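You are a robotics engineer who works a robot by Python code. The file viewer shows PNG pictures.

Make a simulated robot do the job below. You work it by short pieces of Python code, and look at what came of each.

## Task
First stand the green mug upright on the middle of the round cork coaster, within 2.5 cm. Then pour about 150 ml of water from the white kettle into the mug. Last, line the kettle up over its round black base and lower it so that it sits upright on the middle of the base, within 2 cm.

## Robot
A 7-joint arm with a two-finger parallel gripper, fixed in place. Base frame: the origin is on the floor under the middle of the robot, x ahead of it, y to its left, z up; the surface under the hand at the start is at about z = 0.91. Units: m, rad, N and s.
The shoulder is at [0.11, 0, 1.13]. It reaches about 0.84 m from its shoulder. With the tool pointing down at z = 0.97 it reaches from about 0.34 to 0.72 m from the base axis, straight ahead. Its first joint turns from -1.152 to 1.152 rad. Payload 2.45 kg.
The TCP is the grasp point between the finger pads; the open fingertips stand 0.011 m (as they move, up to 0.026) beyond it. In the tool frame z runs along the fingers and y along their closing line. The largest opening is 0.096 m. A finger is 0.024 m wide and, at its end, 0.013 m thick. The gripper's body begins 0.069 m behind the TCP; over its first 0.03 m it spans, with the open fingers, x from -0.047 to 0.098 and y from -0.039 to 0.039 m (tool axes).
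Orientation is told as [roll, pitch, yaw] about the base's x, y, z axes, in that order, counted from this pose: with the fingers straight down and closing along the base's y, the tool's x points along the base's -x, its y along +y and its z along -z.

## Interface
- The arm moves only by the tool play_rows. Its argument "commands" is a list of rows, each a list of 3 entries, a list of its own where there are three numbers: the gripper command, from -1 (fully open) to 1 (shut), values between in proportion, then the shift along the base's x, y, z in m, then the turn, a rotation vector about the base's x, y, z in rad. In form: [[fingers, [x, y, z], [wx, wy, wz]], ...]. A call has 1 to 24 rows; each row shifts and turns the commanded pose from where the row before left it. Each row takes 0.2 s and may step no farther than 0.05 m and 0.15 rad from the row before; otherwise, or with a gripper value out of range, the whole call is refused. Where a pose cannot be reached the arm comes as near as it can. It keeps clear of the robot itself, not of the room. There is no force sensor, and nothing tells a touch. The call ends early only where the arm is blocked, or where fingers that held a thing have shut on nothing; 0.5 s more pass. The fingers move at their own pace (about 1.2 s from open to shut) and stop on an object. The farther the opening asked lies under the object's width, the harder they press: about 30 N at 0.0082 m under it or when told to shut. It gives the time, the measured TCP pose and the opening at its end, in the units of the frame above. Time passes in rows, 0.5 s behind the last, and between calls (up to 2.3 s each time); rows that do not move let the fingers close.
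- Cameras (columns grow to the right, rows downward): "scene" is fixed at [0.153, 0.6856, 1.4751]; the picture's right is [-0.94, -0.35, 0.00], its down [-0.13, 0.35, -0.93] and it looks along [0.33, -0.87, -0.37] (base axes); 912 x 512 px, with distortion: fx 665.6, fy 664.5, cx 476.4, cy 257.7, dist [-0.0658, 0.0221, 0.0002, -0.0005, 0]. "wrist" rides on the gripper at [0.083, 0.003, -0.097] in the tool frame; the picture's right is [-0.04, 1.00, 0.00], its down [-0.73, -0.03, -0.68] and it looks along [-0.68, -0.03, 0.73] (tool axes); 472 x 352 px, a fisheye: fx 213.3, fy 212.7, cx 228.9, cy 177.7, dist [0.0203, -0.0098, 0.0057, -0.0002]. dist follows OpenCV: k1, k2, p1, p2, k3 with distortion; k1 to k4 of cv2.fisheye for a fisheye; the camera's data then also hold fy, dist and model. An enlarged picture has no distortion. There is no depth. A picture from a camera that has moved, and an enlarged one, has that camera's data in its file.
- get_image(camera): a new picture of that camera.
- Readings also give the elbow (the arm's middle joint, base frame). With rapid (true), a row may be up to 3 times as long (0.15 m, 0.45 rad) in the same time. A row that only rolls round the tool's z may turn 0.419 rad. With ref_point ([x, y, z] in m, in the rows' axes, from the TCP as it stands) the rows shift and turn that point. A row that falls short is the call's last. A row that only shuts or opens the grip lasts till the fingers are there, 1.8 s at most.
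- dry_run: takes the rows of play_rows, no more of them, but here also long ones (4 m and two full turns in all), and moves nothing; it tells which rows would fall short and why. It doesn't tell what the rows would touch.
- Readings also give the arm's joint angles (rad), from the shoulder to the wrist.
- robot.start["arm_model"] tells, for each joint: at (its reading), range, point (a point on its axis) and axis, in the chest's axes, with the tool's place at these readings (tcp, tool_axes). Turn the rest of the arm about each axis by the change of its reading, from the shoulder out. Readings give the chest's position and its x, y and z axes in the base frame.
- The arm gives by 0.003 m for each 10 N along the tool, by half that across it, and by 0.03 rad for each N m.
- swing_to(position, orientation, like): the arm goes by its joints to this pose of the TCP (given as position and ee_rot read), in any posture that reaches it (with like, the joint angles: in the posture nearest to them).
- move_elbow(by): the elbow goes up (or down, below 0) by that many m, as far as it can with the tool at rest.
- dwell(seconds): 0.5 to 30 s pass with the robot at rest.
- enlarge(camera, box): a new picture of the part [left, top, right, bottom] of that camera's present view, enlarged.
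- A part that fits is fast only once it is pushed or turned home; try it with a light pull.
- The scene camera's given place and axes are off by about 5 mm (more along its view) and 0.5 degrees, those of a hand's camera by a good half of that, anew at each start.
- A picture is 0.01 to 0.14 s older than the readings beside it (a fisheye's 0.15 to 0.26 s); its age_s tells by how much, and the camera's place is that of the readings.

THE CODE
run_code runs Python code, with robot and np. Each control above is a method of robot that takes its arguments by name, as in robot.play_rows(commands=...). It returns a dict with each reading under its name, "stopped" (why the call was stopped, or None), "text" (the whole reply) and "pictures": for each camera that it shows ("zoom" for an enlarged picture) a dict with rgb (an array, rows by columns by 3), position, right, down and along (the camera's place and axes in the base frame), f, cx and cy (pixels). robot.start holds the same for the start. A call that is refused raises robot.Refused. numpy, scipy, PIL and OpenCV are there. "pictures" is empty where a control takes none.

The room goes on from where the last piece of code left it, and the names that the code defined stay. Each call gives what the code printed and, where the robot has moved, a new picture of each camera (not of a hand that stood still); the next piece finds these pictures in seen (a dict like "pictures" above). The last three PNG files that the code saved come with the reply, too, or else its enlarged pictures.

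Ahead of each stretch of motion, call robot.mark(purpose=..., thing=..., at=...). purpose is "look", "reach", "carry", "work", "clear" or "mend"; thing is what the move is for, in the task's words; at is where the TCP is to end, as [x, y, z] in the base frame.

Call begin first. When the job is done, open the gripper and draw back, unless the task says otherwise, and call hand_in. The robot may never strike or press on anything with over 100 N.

Request:
begin()

```text
The code runs in /workdir/runs/start0.
time: 0.0
position: [0.3896, 0.0094, 1.2863]
ee_rot: [0.001, 0.002, 0.0]
finger_gap: 0.096
joint angles: [-0.005, -0.129, 0.023, 1.627, 0.003, 1.646, 0.028]
elbow: [0.0988, 0.0038, 1.4522]
chest position: [0.1106, -0.0004, 1.13]
chest axes: [[1.0, -0.0002, 0.0], [0.0002, 1.0, 0.0], [0.0, 0.0, 1.0]]
at 0 s; pictures: scene, wrist
```

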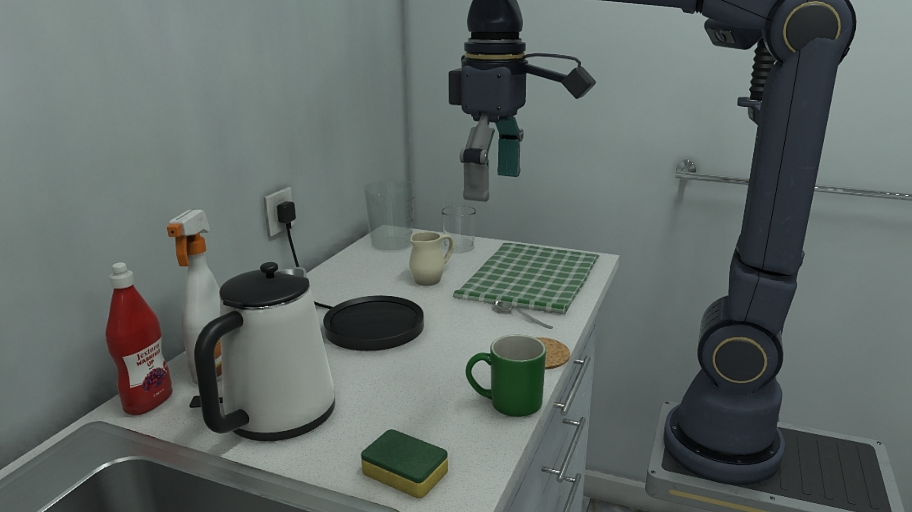

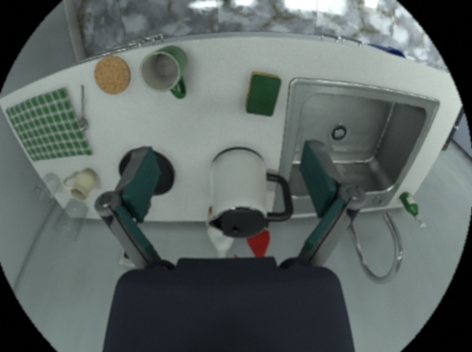

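```python
import cv2, json
from PIL import Image
print(robot.start.keys())
print(robot.start['arm_model'])
for k,p in robot.start['pictures'].items():
    print(k,{a:b for a,b in p.items() if a!='rgb'})
print(robot.start['text'])
z1=robot.enlarge(camera='scene',box=[440,310,600,430])
z2=robot.enlarge(camera='scene',box=[170,240,370,460])
z3=robot.enlarge(camera='scene',box=[290,260,450,380])
print(z1['text'])
print({a:b for a,b in z1['pictures']['zoom'].items() if a!='rgb'}, z1['pictures']['zoom']['rgb'].shape)
```

```text
dict_keys(['stopped', 'text', 'time', 'position', 'ee_rot', 'finger_gap', 'joint angles', 'elbow', 'chest position', 'chest axes', 'pictures', 'arm_model'])
{'at': [-0.00489, -0.13003, 0.02321, 1.62577, 0.00314, 1.64585, 0.02827], 'range': [[-1.11701, 1.11701], [-1.46608, 2.05949], [-2.56563, 2.56563], [0.03491, 2.56563], [-2.86234, 2.86234], [-2.00713, 2.00713], [-3.00197, 3.00197]], 'point': [[0.0, 0.0, -0.116], [0.0, 0.0, 0.0], [-0.0125, -0.0001, 0.0959], [-0.0142, 0.0006, 0.3233], [0.0786, 0.0033, 0.3581], [0.2803, 0.0089, 0.3733], [0.2803, 0.0089, 0.3083]], 'axis': [[0.0, 0.0, -1.0], [-0.0048, 1.0, 0.0], [-0.1296, -0.0006, 0.9916], [-0.0277, 0.9996, -0.003], [0.9968, 0.0279, 0.0749], [-0.028, 0.9996, 0.0001], [-0.0001, 0.0001, -1.0]], 'slides': [False, False, False, False, False, False, False], 'tcp': [0.2803, 0.0089, 0.1567], 'tool_axes': [[-1.0, 0.0003, 0.0001], [0.0003, 1.0, 0.0001], [-0.0001, 0.0001, -1.0]]}
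scene {'position': array([0.153 , 0.6856, 1.4751]), 'right': array([-0.9365, -0.3506,  0.    ]), 'down': array([-0.1302,  0.3477, -0.9285]), 'along': array([ 0.3256, -0.8696, -0.3712]), 'f': 665.6, 'cx': 476.4, 'cy': 257.7, 'fy': 664.5, 'dist': array([-0.0658,  0.0221,  0.0002, -0.0005,  0.    ]), 'model': 'radial', 'age_s': 0.081}
wrist {'position': array([0.3088, 0.0119, 1.3843]), 'right': array([ 4.080e-02,  9.992e-01, -4.000e-04]), 'down': array([ 0.7339, -0.0297,  0.6786]), 'along': array([ 0.6779, -0.0278, -0.7345]), 'f': 213.3, 'cx': 228.9, 'cy': 177.7, 'fy': 212.7, 'dist': array([ 0.0203, -0.0098,  0.0057, -0.0002]), 'model': 'fisheye', 'age_s': 0.204}
time: 0.0
position: [0.3896, 0.0094, 1.2863]
ee_rot: [0.001, 0.002, 0.0]
finger_gap: 0.096
joint angles: [-0.005, -0.129, 0.023, 1.627, 0.003, 1.646, 0.028]
elbow: [0.0988, 0.0038, 1.4522]
chest position: [0.1106, -0.0004, 1.13]
chest axes: [[1.0, -0.0002, 0.0], [0.0002, 1.0, 0.0], [0.0, 0.0, 1.0]]
4.24 times; it has an f, cx and cy of its own
{'position': array([0.153 , 0.6856, 1.4751]), 'right': array([-0.9365, -0.3506,  0.    ]), 'down': array([-0.1302,  0.3477, -0.9285]), 'along': array([ 0.3256, -0.8696, -0.3712]), 'f': 2819.9, 'cx': 269.6, 'cy': -222.2, 'age_s': 0.081} (514, 912, 3)
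at 0 s; pictures: 002_zoom.png, 003_zoom.png, 004_zoom.png
```

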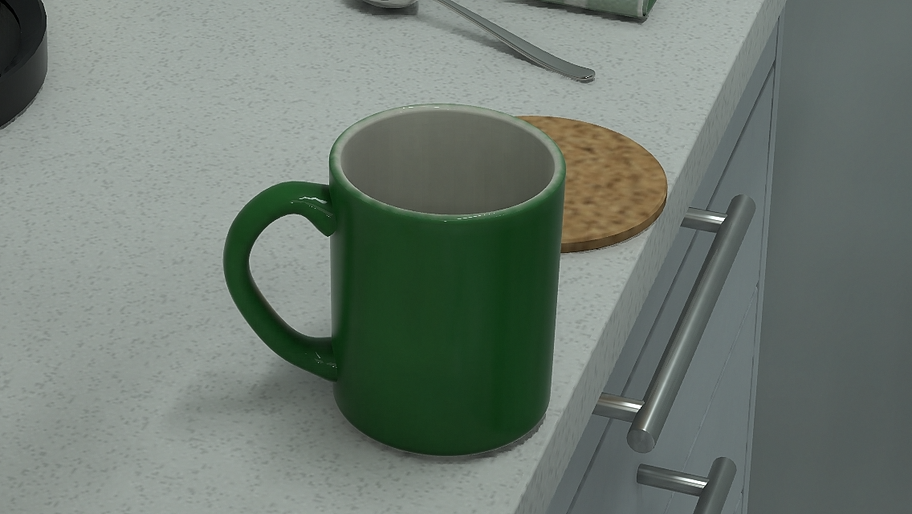

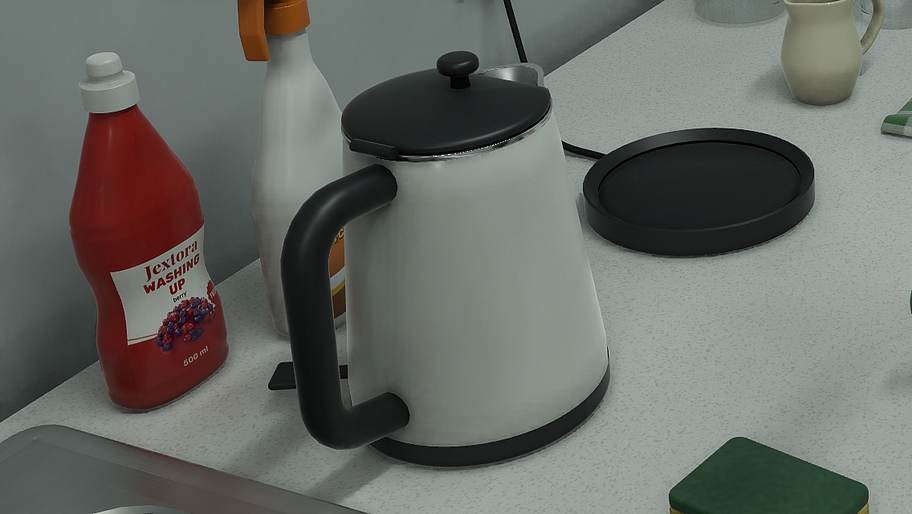

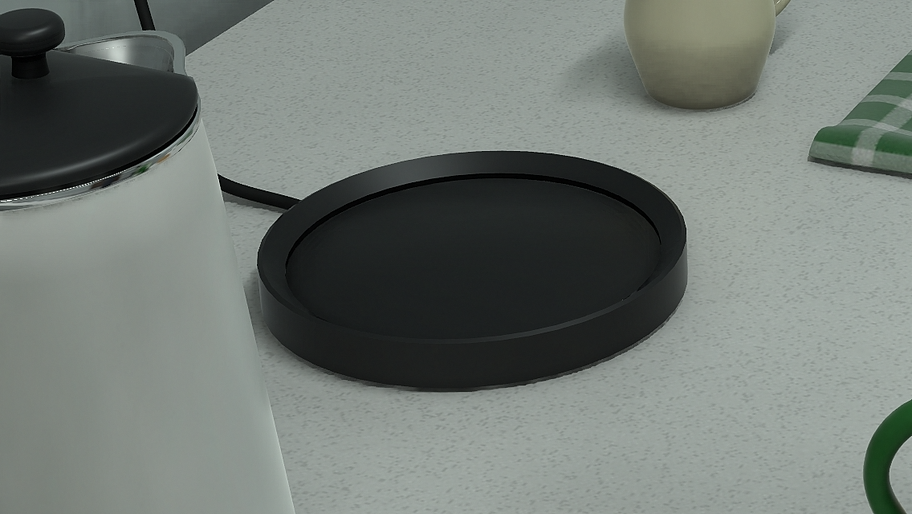

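```python
w1=robot.enlarge(camera='wrist',box=[85,35,205,110])
w2=robot.enlarge(camera='wrist',box=[190,135,310,250])
w3=robot.enlarge(camera='wrist',box=[100,130,200,210])
for w in (w1,w2,w3):
    print(w['text']);print({a:b for a,b in w['pictures']['zoom'].items() if a!='rgb'}, w['pictures']['zoom']['rgb'].shape)
```

```text
2.60 times; it has an f, cx and cy of its own
{'position': array([0.3088, 0.0119, 1.3843]), 'right': array([ 4.080e-02,  9.992e-01, -4.000e-04]), 'down': array([ 0.7339, -0.0297,  0.6786]), 'along': array([ 0.6779, -0.0278, -0.7345]), 'f': 554.5, 'cx': 536.3, 'cy': 594.0, 'age_s': 0.204} (472, 472, 3)
3.65 times; it has an f, cx and cy of its own
{'position': array([0.3088, 0.0119, 1.3843]), 'right': array([ 4.080e-02,  9.992e-01, -4.000e-04]), 'down': array([ 0.7339, -0.0297,  0.6786]), 'along': array([ 0.6779, -0.0278, -0.7345]), 'f': 779.1, 'cx': 148.8, 'cy': 174.5, 'age_s': 0.204} (472, 472, 3)
3.94 times; it has an f, cx and cy of its own
{'position': array([0.3088, 0.0119, 1.3843]), 'right': array([ 4.080e-02,  9.992e-01, -4.000e-04]), 'down': array([ 0.7339, -0.0297,  0.6786]), 'along': array([ 0.6779, -0.0278, -0.7345]), 'f': 840.2, 'cx': 586.4, 'cy': 271.9, 'age_s': 0.204} (472, 472, 3)
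at 0 s; pictures: 005_zoom.png, 006_zoom.png, 007_zoom.png
```

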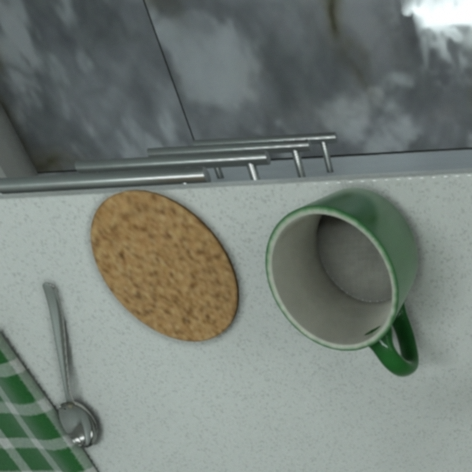

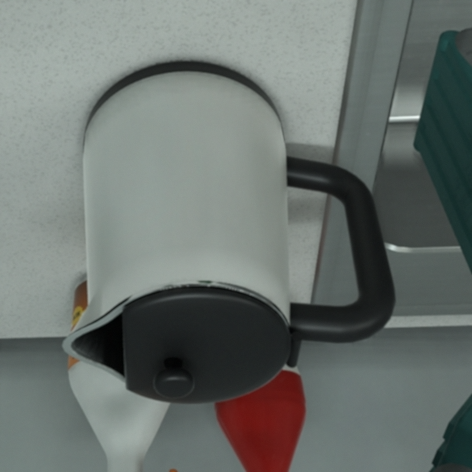

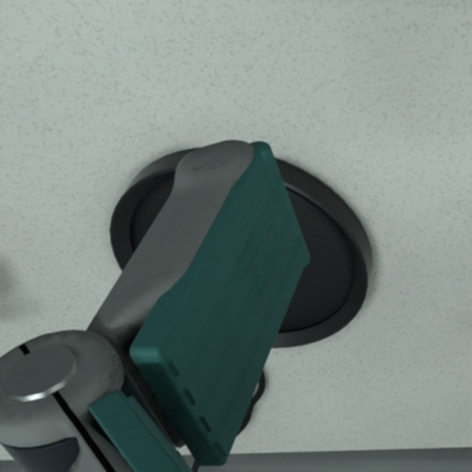

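```python
from scipy.optimize import least_squares
from scipy.spatial.transform import Rotation as Rot
def Rcam(p): return np.array([p['right'],p['down'],p['along']],float)
def ray(p,u,v):
    fy=p.get('fy',p['f'])
    K=np.array([[p['f'],0,p['cx']],[0,fy,p['cy']],[0,0,1.]])
    m=p.get('model')
    pt=np.array([[[u,v]]],float)
    if m=='fisheye': xy=cv2.fisheye.undistortPoints(pt,K,np.array(p['dist'],float))[0,0]
    elif m=='radial': xy=cv2.undistortPoints(pt,K,np.array(p['dist'],float))[0,0]
    else: xy=np.array([(u-p['cx'])/p['f'],(v-p['cy'])/fy])
    d=Rcam(p).T@np.array([xy[0],xy[1],1.]); return np.array(p['position'],float),d/np.linalg.norm(d)
def proj(p,P):
    P=np.atleast_2d(np.array(P,float)); Q=(P-p['position'])@Rcam(p).T
    fy=p.get('fy',p['f']); m=p.get('model')
    K=np.array([[p['f'],0,p['cx']],[0,fy,p['cy']],[0,0,1.]])
    if m=='fisheye':
        r=np.hypot(Q[:,0],Q[:,1]); th=np.arctan2(r,Q[:,2]); k=p['dist']
        td=th*(1+k[0]*th**2+k[1]*th**4+k[2]*th**6+k[3]*th**8)
        s=td/np.maximum(r,1e-9); return np.c_[p['f']*Q[:,0]*s+p['cx'],fy*Q[:,1]*s+p['cy']]
    if m=='radial':
        return cv2.projectPoints(Q.reshape(-1,1,3),np.zeros(3),np.zeros(3),K,np.array(p['dist'],float))[0].reshape(-1,2)
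    return np.c_[p['f']*Q[:,0]/Q[:,2]+p['cx'],fy*Q[:,1]/Q[:,2]+p['cy']]
def onz(p,u,v,z):
    o,d=ray(p,u,v); return o+d*(z-o[2])/d[2]
def tri(*obs):
    A=np.zeros((3,3));b=np.zeros(3);rs=[]
    for p,u,v in obs:
        o,d=ray(p,u,v);M=np.eye(3)-np.outer(d,d);A+=M;b+=M@o;rs.append((o,M))
    X=np.linalg.solve(A,b); return X,[round(float(np.linalg.norm(M@(X-o))),4) for o,M in rs]
Z=lambda r:r['pictures']['zoom']
Z1,Z2,Z3,W1,W2,W3=map(Z,(z1,z2,z3,w1,w2,w3))
np.set_printoptions(precision=4,suppress=True,linewidth=160)
def fitcircle(obs,x0,fixz=None,fixr=None):
    def un(x):
        return x[0],x[1],(x[2] if fixz is None else fixz),(x[3] if fixr is None else fixr)
    def f(x):
        cx,cy,z,r=un(x);res=[]
        for p,pts in obs:
            for u,v in pts:
                P=onz(p,u,v,z);res.append(np.hypot(P[0]-cx,P[1]-cy)-r)
        return res
    s=least_squares(f,x0); return np.array(un(s.x)),np.abs(s.fun).max()
print('mug rim',fitcircle([(Z1,[(330,160),(566,165),(447,103),(447,223),(380,114),(520,120)]),(W1,[(266,262),(316,206),(398,295),(350,349),(300,331)])],[.36,-.13,1.0,.04]))
print('coaster',fitcircle([(Z1,[(520,116),(580,121),(640,148),(667,186),(640,224),(570,243)]),(W1,[(91,235),(130,190),(200,220),(238,295),(195,340),(130,310)])],[.36,-.23,.91,.04]))
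print('knob',tri((Z2,457,60),(W2,173,382)))
print('spout tip',tri((Z2,541,65),(W2,63,345)))
print('base',fitcircle([(Z3,[(257,262),(480,151),(687,228),(430,343),(350,175),(620,172)]),(W3,[(111,225),(367,280),(290,346),(340,215)])],[.6,-.23,.93,.08]))
```

```text
mug rim (array([ 0.3926, -0.1184,  1.0012,  0.04  ]), np.float64(0.0030543468732837295))
coaster (array([ 0.4005, -0.272 ,  0.9106,  0.0511]), np.float64(0.0030567934088339133))
knob (array([0.7057, 0.0098, 1.1329]), [0.0001, 0.0001])
spout tip (array([ 0.6968, -0.0556,  1.108 ]), [0.003, 0.003])
base (array([ 0.7042, -0.2535,  0.9322,  0.0897]), np.float64(0.0034069000454028248))
at 0 s; pictures: none, as the robot has not moved
```

```python
Z4=Z(robot.enlarge(camera='scene',box=[170,300,290,445]))
Z5=Z(robot.enlarge(camera='scene',box=[195,250,335,335]))
Z6=Z(robot.enlarge(camera='scene',box=[430,40,610,210]))
for w in (Z4,Z5,Z6): print(w['f'],w['cx'],w['cy'])
```

```text
2306.6 1320.5 -147.7
3971.8 1728.0 46.6
1983.9 324.3 656.2
at 0 s; pictures: 008_zoom.png, 009_zoom.png, 010_zoom.png
```

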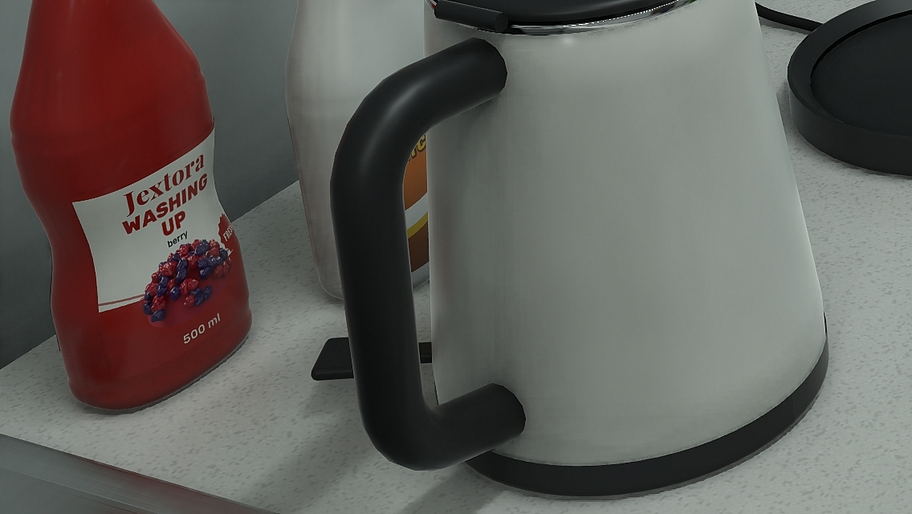

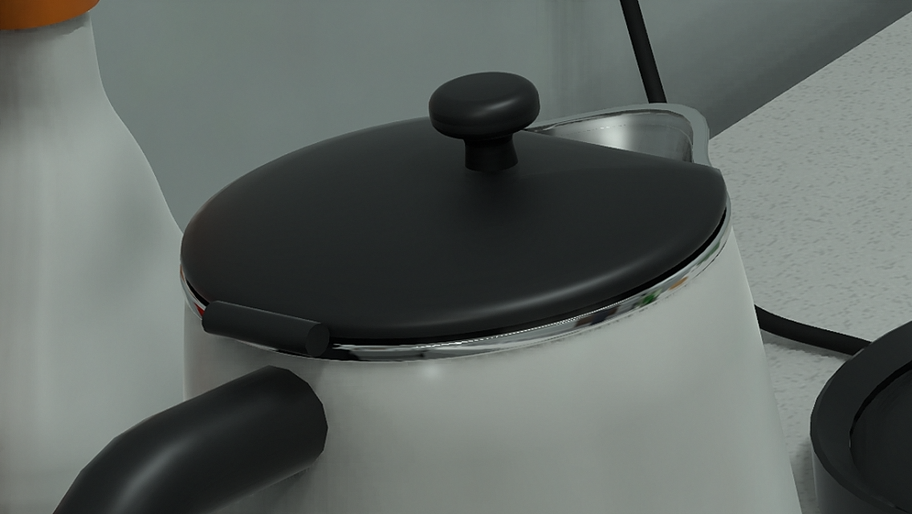

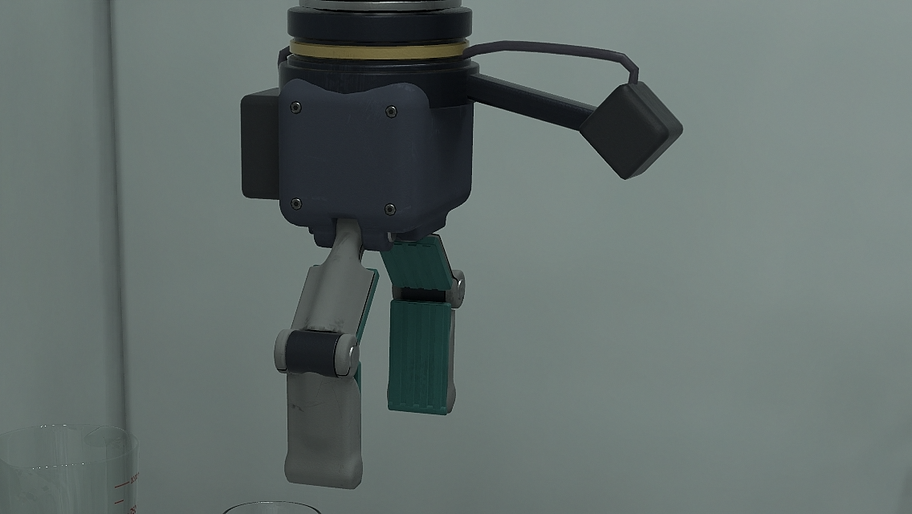

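```python
# lower edge of the chrome ring, and upper edge of the black foot
print('ring',fitcircle([(Z5,[(182,285),(260,350),(400,362),(550,344),(650,306),(731,228)]),(W2,[(140,288),(190,279),(240,285),(275,305)])],[.7,.02,1.1,.06]))
print('lid',fitcircle([(Z5,[(181,255),(230,180),(330,135),(420,119),(727,195),(650,279),(550,318),(400,339)]),(W2,[(150,293),(195,286),(240,293),(275,311),(291,340),(265,385),(200,403),(150,396)])],[.7,.02,1.1,.06]))
print('foot top',fitcircle([(Z4,[(490,451),(580,466),(680,452),(760,414),(810,368),(825,325)]),(W2,[(90,128),(110,98),(145,77),(185,70),(230,79),(262,100),(280,130)])],[.7,.02,.92,.08]))
print('foot bot',fitcircle([(Z4,[(490,479),(590,496),(680,483),(760,445),(810,398)]),(W2,[(110,86),(145,66),(185,60),(230,68),(262,89)])],[.7,.02,.92,.08]))
print('h top root',tri((Z4,484,70),(W2,291,321)))
print('h bot root',tri((Z4,503,410),(W2,287,172)))
print('h top corner',tri((Z4,377,140),(W2,369,314)))
print('h bot corner',tri((Z4,405,428),(W2,349,187)))
for z in (.925,.935,.945): print('switch',onz(Z4,320,360,z),proj(W2,onz(Z4,320,360,z)))
# fingers
print('tip corners far finger', proj(Z6,[[0.3896+.012,0.0094-.048,1.2863-.011],[0.3896-.012,0.0094-.048,1.2863-.011]]))
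print('tip near outer', proj(Z6,[[0.3896+.012,0.0094+.061,1.2863-.011],[0.3896-.012,0.0094+.061,1.2863-.011]]))
print('cam',proj(Z6,[[0.3088, 0.0119, 1.3843]]))
```

```text
ring (array([0.7094, 0.021 , 1.0991, 0.0582]), np.float64(0.0027005412769787462))
lid (array([0.7097, 0.0217, 1.1072, 0.061 ]), np.float64(0.004501658751771893))
foot top (array([0.7079, 0.0223, 0.924 , 0.0758]), np.float64(0.003251212227152772))
foot bot (array([0.709 , 0.0222, 0.9087, 0.0753]), np.float64(0.0012369964565795005))
h top root (array([0.7075, 0.0842, 1.0879]), [0.002, 0.002])
h bot root (array([0.7093, 0.0998, 0.9488]), [0.0022, 0.0022])
h top corner (array([0.7122, 0.1345, 1.0824]), [0.0005, 0.0005])
h bot corner (array([0.7126, 0.1436, 0.9673]), [0.0002, 0.0002])
switch [0.825 0.073 0.925] [[242.2856 248.786 ]]
switch [0.8128 0.0841 0.935 ] [[256.8717 247.633 ]]
switch [0.8006 0.0952 0.945 ] [[272.169  246.4238]]
tip corners far finger [[377.61   406.8261]
 [435.5293 412.2962]]
tip near outer [[275.0688 481.5285]
 [339.8602 488.6141]]
cam [[591.5473 152.3753]]
at 0 s; pictures: none, as the robot has not moved
```

```python
from scipy.spatial.transform import Slerp
R0=np.diag([-1.,1,-1])
def Rtool(e): return Rot.from_euler('xyz',e).as_matrix()@R0
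def eul(R): return Rot.from_matrix(R@R0.T).as_euler('xyz')
AM=robot.start['arm_model']; CH=np.array(robot.start['chest position'])
q0=np.array(AM['at']);QR=np.array(AM['range']);PT=np.array(AM['point']);AX=np.array(AM['axis']);AX/=np.linalg.norm(AX,axis=1)[:,None]
def fk(q,full=False):
    R=np.eye(3);t=np.zeros(3);pts=[]
    for i in range(7):
        pts.append(R@PT[i]+t+CH)
        Ri=Rot.from_rotvec(AX[i]*(q[i]-q0[i])).as_matrix()
        t=R@(PT[i]-Ri@PT[i])+t;R=R@Ri
    p=R@np.array(AM['tcp'])+t+CH;Rt=R@np.array(AM['tool_axes']).T
    return (p,Rt,np.array(pts)) if full else (p,Rt)
def ik(p,R,qs):
    qs=np.clip(qs,QR[:,0]+.011,QR[:,1]-.011)
    def f(q):
        a,B=fk(q);return np.r_[(a-p)*5,Rot.from_matrix(B@R.T).as_rotvec(),0.01*(q-qs)]
    s=least_squares(f,qs,bounds=(QR[:,0]+.01,QR[:,1]-.01));return s.x,np.linalg.norm(s.fun[:6])
cmd={'p':np.array([0.3903,0.0090,1.2865]),'R':Rtool([0,0,0]),'g':-1.}
def mkrows(path,g=None,vmax=0.04,wmax=0.12,nmin=2,start=None):
    """path: list of (p,R) dense or sparse; resampled with an eased speed profile"""
    st=start or cmd
    P=[st['p']]+[np.array(a,float) for a,b in path];Rs=[st['R']]+[b for a,b in path]
    c=[0]
    for i in range(1,len(P)):
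        c.append(c[-1]+max(np.linalg.norm(P[i]-P[i-1])/vmax,Rot.from_matrix(Rs[i]@Rs[i-1].T).magnitude()/wmax,1e-6))
    c=np.array(c);n=nmin
    while True:
        w=np.array([min(1,(i+.7)/2.2,(n-i-.3)/2.2) for i in range(n)])
        if w.sum()>=c[-1]:break
        n+=1
    s=np.minimum(np.cumsum(w)/w.sum()*c[-1],c[-1]);sl=Slerp(c,Rot.from_matrix(np.array(Rs)));P=np.array(P)
    rows=[];pp,RR=st['p'],st['R'];g=st['g'] if g is None else g
    for si in s:
        p=np.array([np.interp(si,c,P[:,k]) for k in range(3)]);R=sl(si).as_matrix()
        rows.append([float(g),(p-pp).tolist(),Rot.from_matrix(R@RR.T).as_rotvec().tolist()]);pp,RR=p,R
    return rows
last=None
def play(rows,quiet=False):
    global last
    for i in range(0,len(rows),24):
        ch=rows[i:i+24];r=robot.play_rows(commands=ch);last=r
        for g,d,w in ch:
            cmd['p']=cmd['p']+np.array(d);cmd['R']=Rot.from_rotvec(w).as_matrix()@cmd['R'];cmd['g']=g
        if r['stopped']: print('STOPPED',r['text']);return r
    if not quiet: print('t',r['time'],'pos',r['position'],'rot',r['ee_rot'],'gap',r['finger_gap'],'q',r['joint angles'],'| cmd',cmd['p'],eul(cmd['R']))
    return r
def bez(pts,n=30):
    from math import comb
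    pts=np.array(pts,float);k=len(pts)-1
    return [sum(comb(k,i)*t**i*(1-t)**(k-i)*pts[i] for i in range(k+1)) for t in np.linspace(0,1,n+1)[1:]]
print('mug handle outer',tri((Z1,236,262),(W1,402,366)))
rows=mkrows([(p,Rtool([0,0,0])) for p in bez([cmd['p'],[0.393,-0.118,1.2],[0.393,-0.118,1.06]])])
print(len(rows),robot.dry_run(commands=rows)['text'])
# candidate kettle grips: fingers close along the handle's radial line, tool heading +x, pitched down
def Rgrip(head,down): return Rot.from_euler('z',head).as_matrix()@Rtool([0,-(np.pi/2-down),0])
for dn in (20,30,45):
    q,e=ik(np.array([0.712,0.139,1.02]),Rgrip(0,np.radians(dn)),q0);print('grip',dn,q,round(e,3))
    for hd in (0,-20,-40):
        qq=q
        for tilt in (0,30,50,70,85):
            Rz=Rot.from_euler('z',np.radians(hd)).as_matrix();Rk=Rz@Rot.from_euler('x',np.radians(tilt)).as_matrix()
            lip=np.array([.40,-.27,np.interp(tilt,[0,50,85],[1.2,1.06,1.04])])+Rz@np.array([0,np.interp(tilt,[0,50],[.07,.02]),0])
            qq,e=ik(lip+Rk@np.array([0,.195,-.085]),Rk@Rgrip(0,np.radians(dn)),qq)
            if tilt in(50,85):print('   hd',hd,'tilt',tilt,qq.round(2),round(e,3))
```

```text
mug handle outer (array([ 0.4599, -0.0959,  0.9607]), [0.0019, 0.0019])
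9 every row is in reach
grip 20 [-0.5175  0.8036 -0.2367  1.8275  0.4312 -0.6743 -0.0564] 0.0
   hd 0 tilt 50 [-0.93 -1.32 -1.16  2.56  2.15 -0.32 -2.29] 0.245
   hd 0 tilt 85 [-0.79 -1.46 -1.17  2.46  2.75 -0.26 -2.43] 0.0
   hd -20 tilt 50 [-1.1  -0.6  -1.21  2.56  0.4  -0.46  0.03] 0.224
   hd -20 tilt 85 [-0.9  -1.25 -1.15  2.56  0.54 -0.34 -0.09] 0.054
   hd -40 tilt 50 [-0.26  0.12 -0.37  2.52  0.41 -0.85  0.74] 0.0
   hd -40 tilt 85 [-0.17 -0.16 -0.68  2.56 -0.23 -0.8   1.54] 0.061
grip 30 [-0.5822  0.7659 -0.3488  1.7672  0.4288 -0.3703 -0.0294] 0.0
   hd 0 tilt 50 [ 0.38 -0.12 -0.54  2.56  1.41  1.14 -1.42] 0.118
   hd 0 tilt 85 [ 0.56  0.14 -0.67  2.34  1.46  1.72 -0.97] 0.0
   hd -20 tilt 50 [-1.11 -0.8  -1.22  2.56  0.61 -0.35 -0.35] 0.115
   hd -20 tilt 85 [-0.88 -1.29 -1.21  2.5   0.67 -0.12 -0.29] 0.0
   hd -40 tilt 50 [-0.22  0.04 -0.45  2.49  0.08 -0.63  0.91] 0.0
   hd -40 tilt 85 [-0.13 -0.12 -0.82  2.56 -0.65 -0.92  1.81] 0.002
grip 45 [-0.5824  0.7545 -0.4105  1.6036  0.1111  0.0788  0.2771] 0.0
   hd 0 tilt 50 [-0.86 -0.99 -1.22  2.48  0.07  0.46 -0.14] 0.0
   hd 0 tilt 85 [-0.93 -1.27 -1.37  2.14  0.28  0.83 -0.01] 0.0
   hd -20 tilt 50 [-0.25 -0.14 -0.83  2.49 -1.47 -0.69  1.87] 0.0
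   hd -20 tilt 85 [ 0.15  0.2  -1.    2.31 -1.5  -1.65  2.23] 0.0
   hd -40 tilt 50 [-0.67  0.01 -1.08  2.39 -0.82 -0.46  1.64] 0.001
   hd -40 tilt 85 [-0.82 -0.4  -1.54  2.42 -1.14 -0.78  1.92] 0.0
at 0 s; pictures: scene, wrist
```

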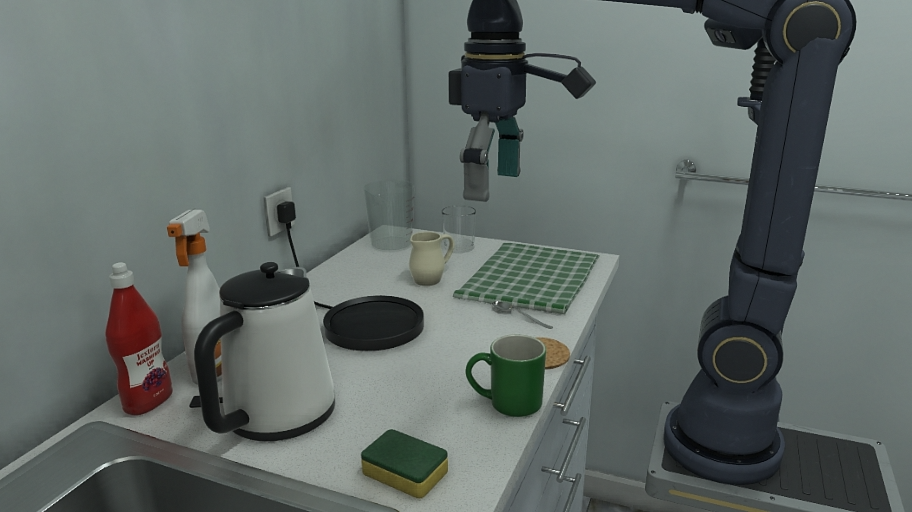

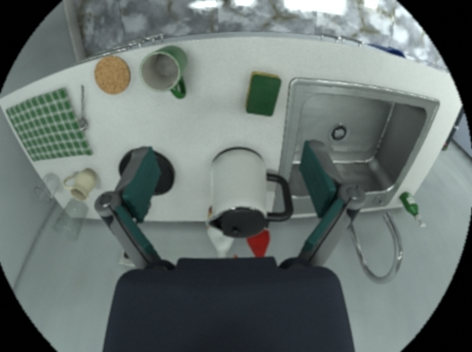

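```python
S0=robot.start['pictures']['scene'];WR0=robot.start['pictures']['wrist']
robot.mark(purpose='reach',thing='green mug',at=[0.393,-0.118,0.98])
r=play(rows)
WA=robot.get_image(camera='wrist')['pictures']['wrist']
print(WA['position'],WA['along'])
WA1=Z(robot.enlarge(camera='wrist',box=[150,50,320,210]))
WA2=Z(robot.enlarge(camera='wrist',box=[60,45,180,150]))
ZA=Z(robot.enlarge(camera='scene',box=[440,260,600,430]))
```

```text
t 2.3 pos [0.3923, -0.1188, 1.0611] rot [0.001, 0.002, 0.0] gap 0.096 q [0.18, 0.105, -0.229, 2.169, 0.031, 0.871, -0.428] | cmd [ 0.393 -0.118  1.06 ] [0. 0. 0.]
[ 0.3085 -0.1146  1.158 ] [ 0.6793 -0.0282 -0.7333]
at 2 s; pictures: scene, wrist, 015_zoom.png, 016_zoom.png, 017_zoom.png
```

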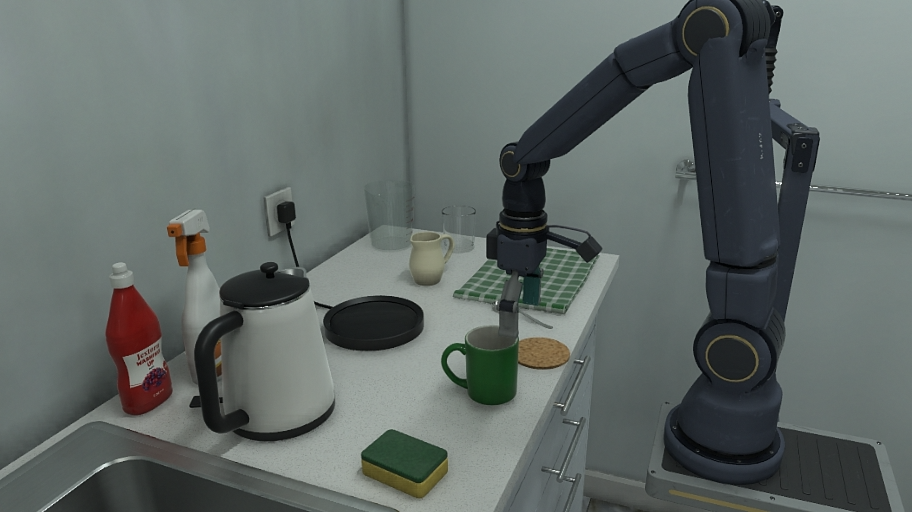

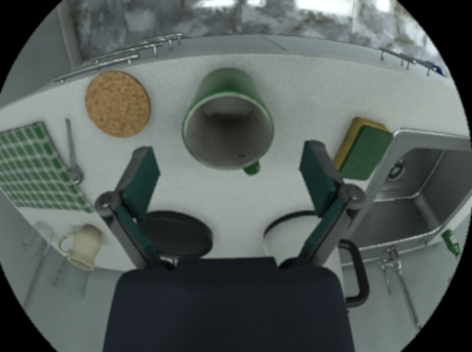

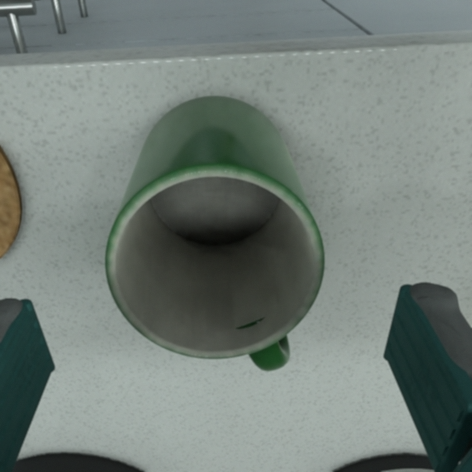

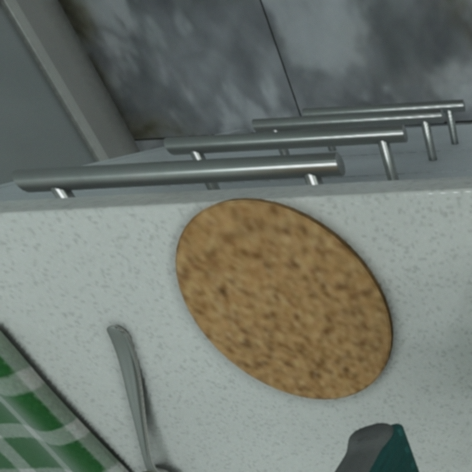

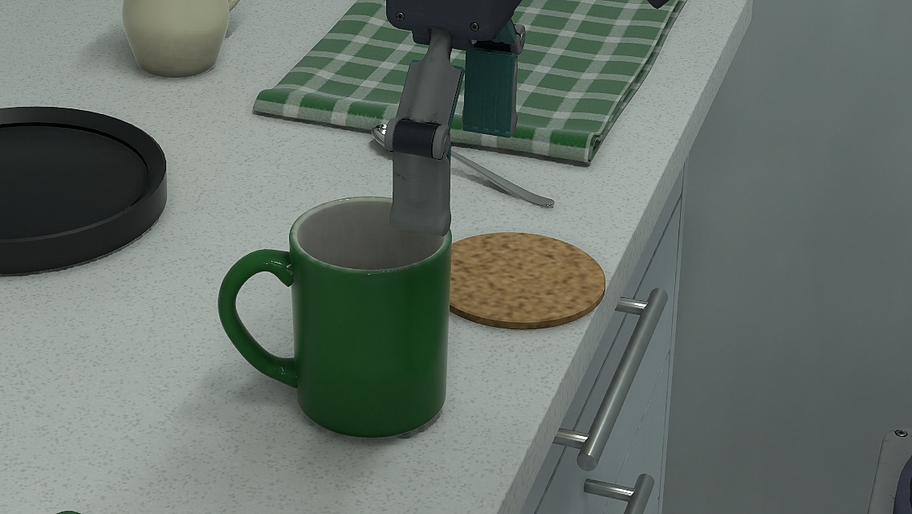

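```python
mugW=[(106,265),(120,215),(160,177),(214,164),(270,178),(308,212),(325,262),(300,323),(215,358),(140,333)]
mugS=[(289,235),(320,206),(370,197),(452,238),(370,276),(320,266),(420,266)]
print('mug rim',fitcircle([(ZA,mugS),(WA1,mugW)],[.42,-.13,1.0,.04]))
for z in (1.0,1.005,1.01):
    print(z,'wrist only',fitcircle([(WA1,mugW)],[.42,-.13,1.0,.04],fixz=z),'scene only',fitcircle([(ZA,mugS)],[.42,-.13,1.0,.04],fixz=z))
def corkpts(p,seed):
    hsv=cv2.cvtColor(p['rgb'],cv2.COLOR_RGB2HSV)
    m=((hsv[...,0]>8)&(hsv[...,0]<28)&(hsv[...,1]>70)).astype(np.uint8)
    m=cv2.morphologyEx(m,cv2.MORPH_CLOSE,np.ones((3,3)))
    n,l=cv2.connectedComponents(m);m=(l==l[seed[1],seed[0]]).astype(np.uint8)
    c=max(cv2.findContours(m,cv2.RETR_EXTERNAL,cv2.CHAIN_APPROX_NONE)[0],key=len)[:,0]
    return [tuple(x) for x in c[::max(1,len(c)//30)].astype(float)]
cA=corkpts(WA2,(280,300));c0=corkpts(W1,(165,265))
print('coaster wrist 2 views',fitcircle([(WA2,cA),(W1,c0)],[.4,-.27,.91,.05]))
cS=[(455,242),(510,232),(570,243),(605,280),(580,311),(525,322),(470,314)]
print('coaster',fitcircle([(WA2,cA),(ZA,cS)],[.4,-.27,.91,.05]))
for z in (.91,.915): print(fitcircle([(WA2,cA)],[.4,-.27,.91,.05],fixz=z),fitcircle([(W1,c0)],[.4,-.27,.91,.05],fixz=z),fitcircle([(ZA,cS)],[.4,-.27,.91,.05],fixz=z))
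ZB=Z(robot.enlarge(camera='scene',box=[440,260,600,430]))
WB1=Z(robot.enlarge(camera='wrist',box=[150,50,320,210]))
print('change',np.abs(cv2.GaussianBlur(ZB['rgb'],(7,7),0).astype(int)-cv2.GaussianBlur(ZA['rgb'],(7,7),0)).max())
SA=robot.get_image(camera='scene')['pictures']['scene']
d=np.abs(cv2.GaussianBlur(SA['rgb'],(3,3),0).astype(int)-cv2.GaussianBlur(S0['rgb'],(3,3),0)).max(2)
Image.fromarray(np.clip(d*4,0,255).astype(np.uint8)).save('diff.png')
Image.fromarray(WB1['rgb']).resize((944,944),Image.BICUBIC).save('wb1.png')
p=np.array(last['position']);R=Rtool(last['ee_rot'])
print('finger tip corners',proj(WB1,[p+R@np.array([sx*.012,sy*.048,.011]) for sy in(-1,1) for sx in (1,-1)]))
```

```text
mug rim (array([ 0.4119, -0.1186,  1.0116,  0.0416]), np.float64(0.019954811699639377))
1.0 wrist only (array([ 0.405 , -0.1192,  1.    ,  0.0401]), np.float64(0.0003801215559214588)) scene only (array([ 0.4361, -0.1351,  1.    ,  0.0397]), np.float64(0.0010971409242660074))
1.005 wrist only (array([ 0.4019, -0.1191,  1.005 ,  0.0388]), np.float64(0.0003680913503792682)) scene only (array([ 0.4331, -0.1265,  1.005 ,  0.0392]), np.float64(0.0010855973381731776))
1.01 wrist only (array([ 0.3989, -0.1189,  1.01  ,  0.0376]), np.float64(0.00035606274590055387)) scene only (array([ 0.4301, -0.1179,  1.01  ,  0.0388]), np.float64(0.001074051195494738))
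coaster wrist 2 views (array([ 0.4036, -0.2748,  0.9041,  0.0511]), np.float64(0.0018272869117773385))
coaster (array([ 0.3993, -0.2683,  0.9134,  0.0498]), np.float64(0.0033701853589098926))
(array([ 0.4012, -0.2703,  0.91  ,  0.0503]), np.float64(0.0007896541485460165)) (array([ 0.4027, -0.2721,  0.91  ,  0.0501]), np.float64(0.0006085436411421979)) (array([ 0.3974, -0.2749,  0.91  ,  0.0504]), np.float64(0.0006383126610299203))
(array([ 0.3993, -0.2672,  0.915 ,  0.0493]), np.float64(0.0007737443357489562)) (array([ 0.4017, -0.2691,  0.915 ,  0.0496]), np.float64(0.0006021289633456398)) (array([ 0.3953, -0.2664,  0.915 ,  0.0499]), np.float64(0.0006326660319094929))
change 2
finger tip corners [[ 29.9888 302.1244]
 [ 54.2499 369.4769]
 [398.0867 289.6023]
 [380.7425 359.6951]]
at 2 s; pictures: diff.png, wb1.png
```

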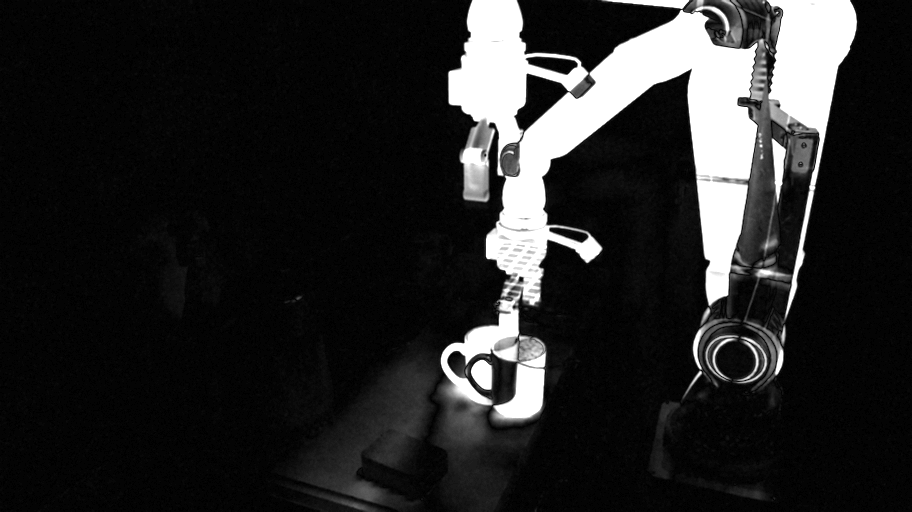

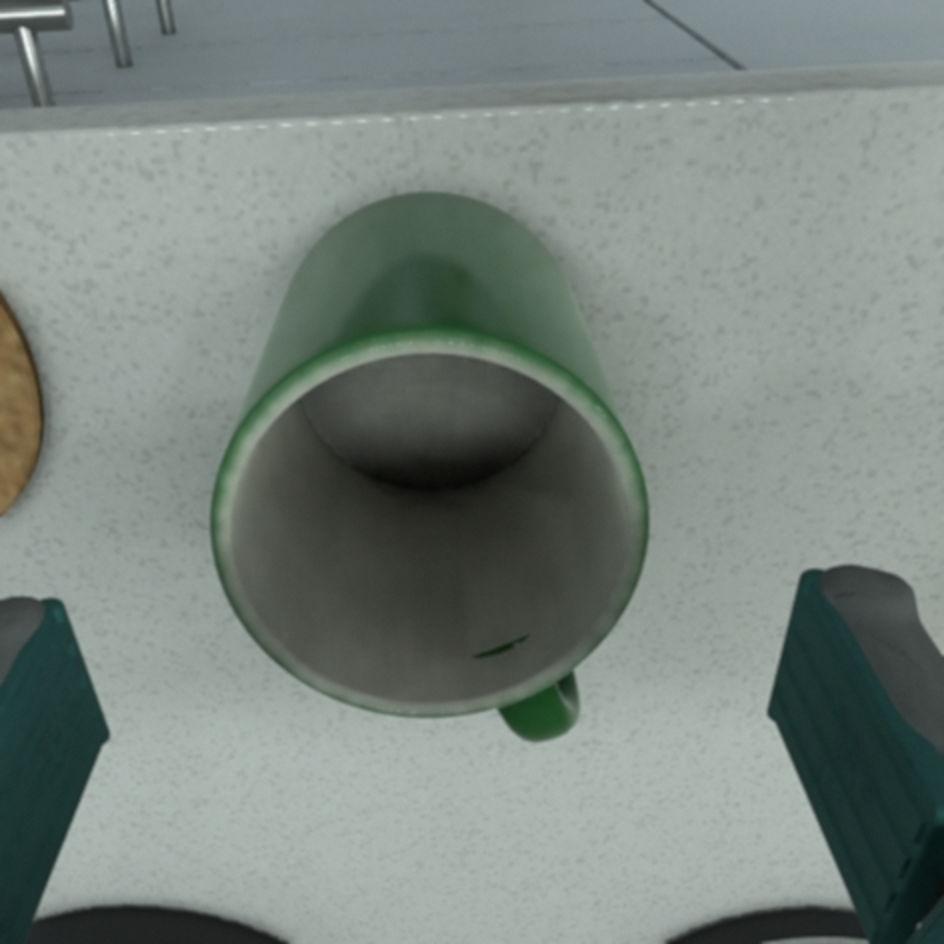

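```python
print(WB1['age_s'],ZB['age_s'])
r=robot.dwell(seconds=1.0);last=r;print(r['text'])
ZB=Z(robot.enlarge(camera='scene',box=[400,260,600,430]))
WB=robot.get_image(camera='wrist')['pictures']['wrist']
WB1=Z(robot.enlarge(camera='wrist',box=[130,70,310,250]))
```

```text
0.232 0.109
time: 3.3
position: [0.3926, -0.1188, 1.061]
ee_rot: [0.001, 0.002, 0.0]
finger_gap: 0.096
joint angles: [0.18, 0.105, -0.229, 2.168, 0.031, 0.871, -0.428]
elbow: [0.1685, -0.0163, 1.4482]
chest position: [0.1106, -0.0004, 1.13]
chest axes: [[1.0, 0.0, 0.0], [0.0, 1.0, 0.0], [0.0, 0.0, 1.0]]
at 3 s; pictures: scene, wrist, 023_zoom.png, 025_zoom.png
```

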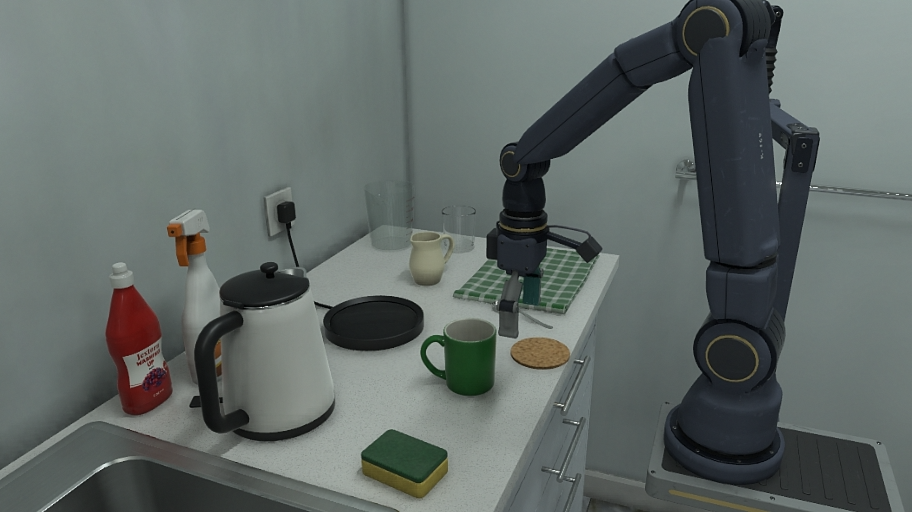

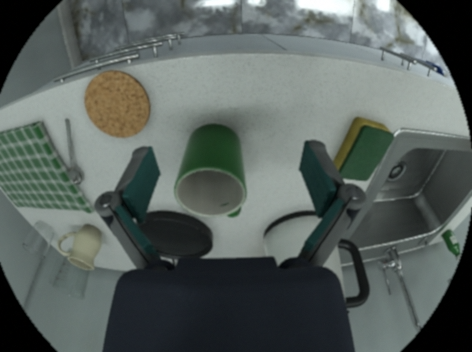

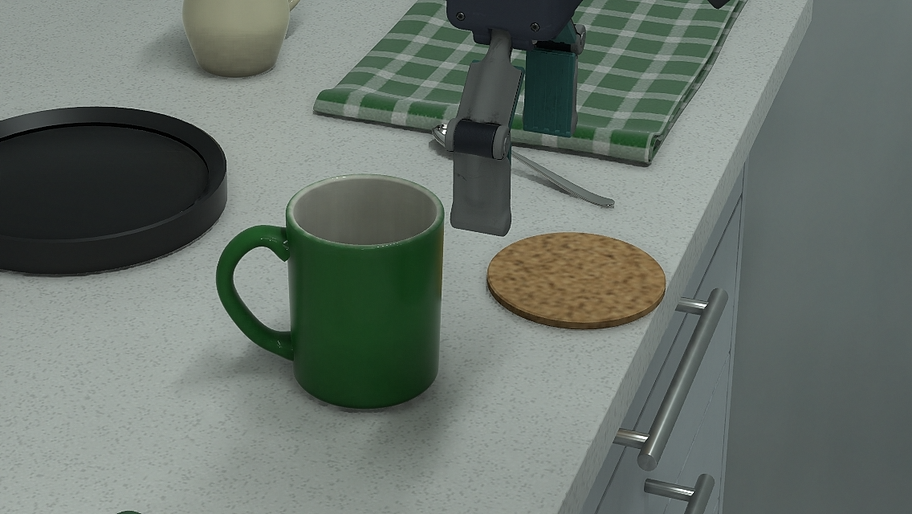

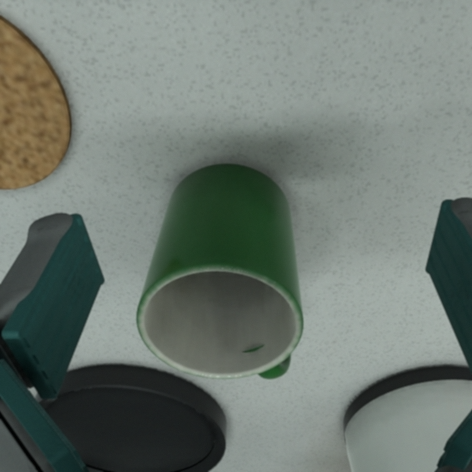

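```python
mugW=[(136,318),(150,287),(180,270),(217,264),(260,274),(290,295),(304,325),(280,363),(222,378),(165,362)]
mugS=[(285,210),(315,183),(365,174),(415,185),(445,213),(415,241),(365,250),(315,240)]
print('mug rim',fitcircle([(ZB,mugS),(WB1,mugW)],[.47,-.13,1.0,.04]))
for z in (0.998,1.0,1.003):
    print(z,'wrist only',fitcircle([(WB1,mugW)],[.47,-.13,1.0,.04],fixz=z),'scene only',fitcircle([(ZB,mugS)],[.47,-.13,1.0,.04],fixz=z))
print('handle',tri((ZB,225,280),(WB1,277,369)))
# inner size of the mug from the earlier close wrist picture
print('inner rim',fitcircle([(WA1,[(u/2,v/2) for u,v in [(231,530),(260,440),(330,377),(428,352),(530,377),(600,440),(629,525),(590,625),(430,702),(290,650)]])],[.4,-.12,1,.036],fixz=1.0))
pts=[(u/2,v/2) for u,v in [(305,412),(335,452),(380,481),(428,490),(480,481),(525,451),(555,412)]]
for z in (.912,.916,.92,.924):print(z,[round(float(np.hypot(*(onz(WA1,u,v,z)[:2]-[.405,-.1192]))),4) for u,v in pts])
```

```text
mug rim (array([ 0.4753, -0.1413,  1.0035,  0.0393]), np.float64(0.0029976104567887435))
0.998 wrist only (array([ 0.483 , -0.1427,  0.998 ,  0.0408]), np.float64(0.0004524500741201823)) scene only (array([ 0.4768, -0.1507,  0.998 ,  0.04  ]), np.float64(0.0016266292764720233))
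1.0 wrist only (array([ 0.4809, -0.1424,  1.    ,  0.0403]), np.float64(0.0004467912570814622)) scene only (array([ 0.4755, -0.1471,  1.    ,  0.0398]), np.float64(0.001619823967169129))
1.003 wrist only (array([ 0.4776, -0.1418,  1.003 ,  0.0395]), np.float64(0.0004383030416989231)) scene only (array([ 0.4734, -0.1419,  1.003 ,  0.0396]), np.float64(0.0016095949471492607))
handle (array([ 0.5418, -0.1142,  0.9709]), [0.0064, 0.0064])
inner rim (array([ 0.4046, -0.1193,  1.    ,  0.0362]), np.float64(0.0005442533670695707))
0.912 [0.0349, 0.0345, 0.0345, 0.0342, 0.0342, 0.0338, 0.0342]
0.916 [0.0338, 0.0329, 0.0325, 0.0321, 0.0322, 0.0322, 0.0332]
0.92 [0.0327, 0.0314, 0.0305, 0.03, 0.0302, 0.0307, 0.0322]
0.924 [0.0318, 0.0299, 0.0285, 0.0278, 0.0282, 0.0292, 0.0312]
at 3 s; pictures: none, as the robot has not moved
```

```python
robot.mark(purpose='reach',thing='green mug',at=[0.479,-0.142,0.985])
D=Rtool([0,0,0])
r=play(mkrows([(p,D) for p in bez([cmd['p'],[0.47,-0.140,1.06],[0.479,-0.1415,1.03]])]))
WC1=Z(robot.enlarge(camera='wrist',box=[130,50,330,230]))
ZC=Z(robot.enlarge(camera='scene',box=[400,260,600,430]))
```

```text
t 4.8 pos [0.4811, -0.1401, 1.0288] rot [0.001, 0.003, 0.0] gap 0.096 q [0.201, 0.405, -0.201, 1.869, 0.103, 0.878, -0.452] | cmd [ 0.479  -0.1415  1.03  ] [0. 0. 0.]
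at 5 s; pictures: scene, wrist, 028_zoom.png, 029_zoom.png
```

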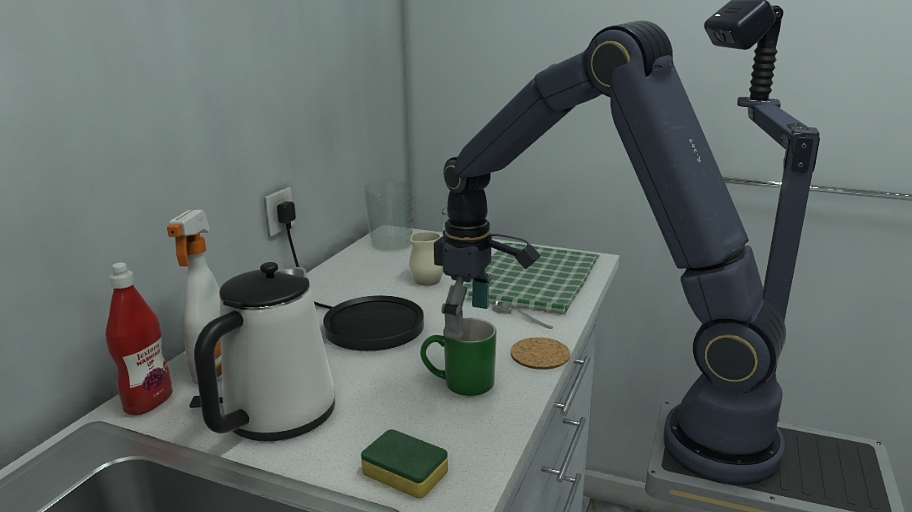

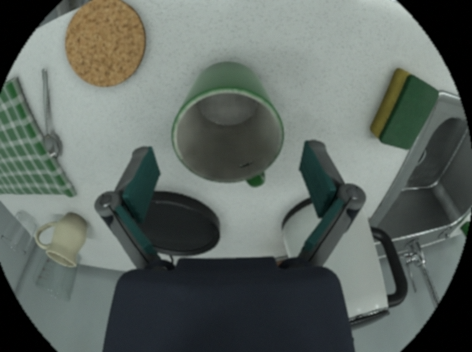

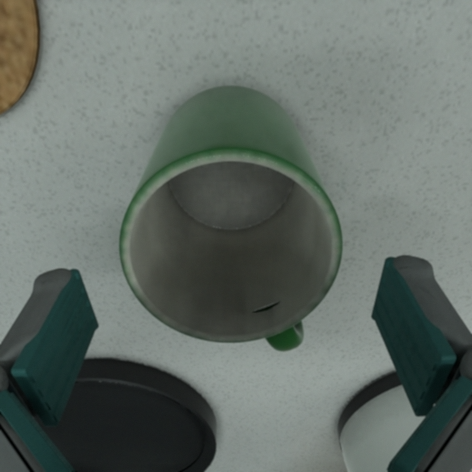

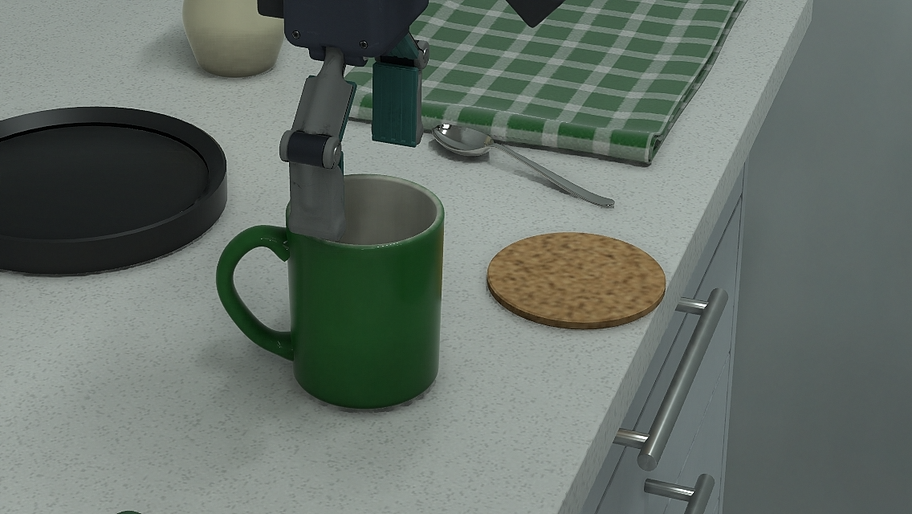

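```python
WC=seen['wrist']
mugC=[(119,248),(135,195),(175,161),(228,147),(285,160),(325,192),(343,245),(315,308),(232,343),(155,316)]
print(fitcircle([(WC1,mugC),(WB1,mugW)],[.47,-.13,1.0,.04]))
for z in (0.998,1.0,1.003):print(fitcircle([(WC1,mugC)],[.47,-.13,1.0,.04],fixz=z))
WC2=Z(robot.enlarge(camera='wrist',box=[50,0,165,100]))
Image.fromarray(WC1['rgb']).resize((1416,1416),Image.BICUBIC).crop((300,200,1100,1100)).save('wc1.png')
sd=proj(WC2,[.4,-.27,.915])[0].astype(int);cC=corkpts(WC2,sd)
for z in (.91,.915):print(fitcircle([(WC2,cC)],[.4,-.27,.91,.05],fixz=z))
print(fitcircle([(WC2,cC),(WA2,cA),(W1,c0)],[.4,-.27,.91,.05]))
print(WC1['position'])
Image.fromarray(WC2['rgb']).save('wc2.png')
```

```text
(array([ 0.4811, -0.1419,  0.9999,  0.0404]), np.float64(0.0008305432142318922))
(array([ 0.4826, -0.1414,  0.998 ,  0.0411]), np.float64(0.0005671262013376005))
(array([ 0.4813, -0.1413,  1.    ,  0.0404]), np.float64(0.0005583389846060341))
(array([ 0.4793, -0.1412,  1.003 ,  0.0395]), np.float64(0.0005451621686877739))
(array([ 0.4031, -0.27  ,  0.91  ,  0.0502]), np.float64(0.0005491464023694229))
(array([ 0.403 , -0.2669,  0.915 ,  0.0491]), np.float64(0.0005364956160883866))
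(array([ 0.4031, -0.2733,  0.9059,  0.051 ]), np.float64(0.0016783528494379446))
[ 0.3987 -0.1374  1.1271]
at 5 s; pictures: wc1.png, wc2.png
```

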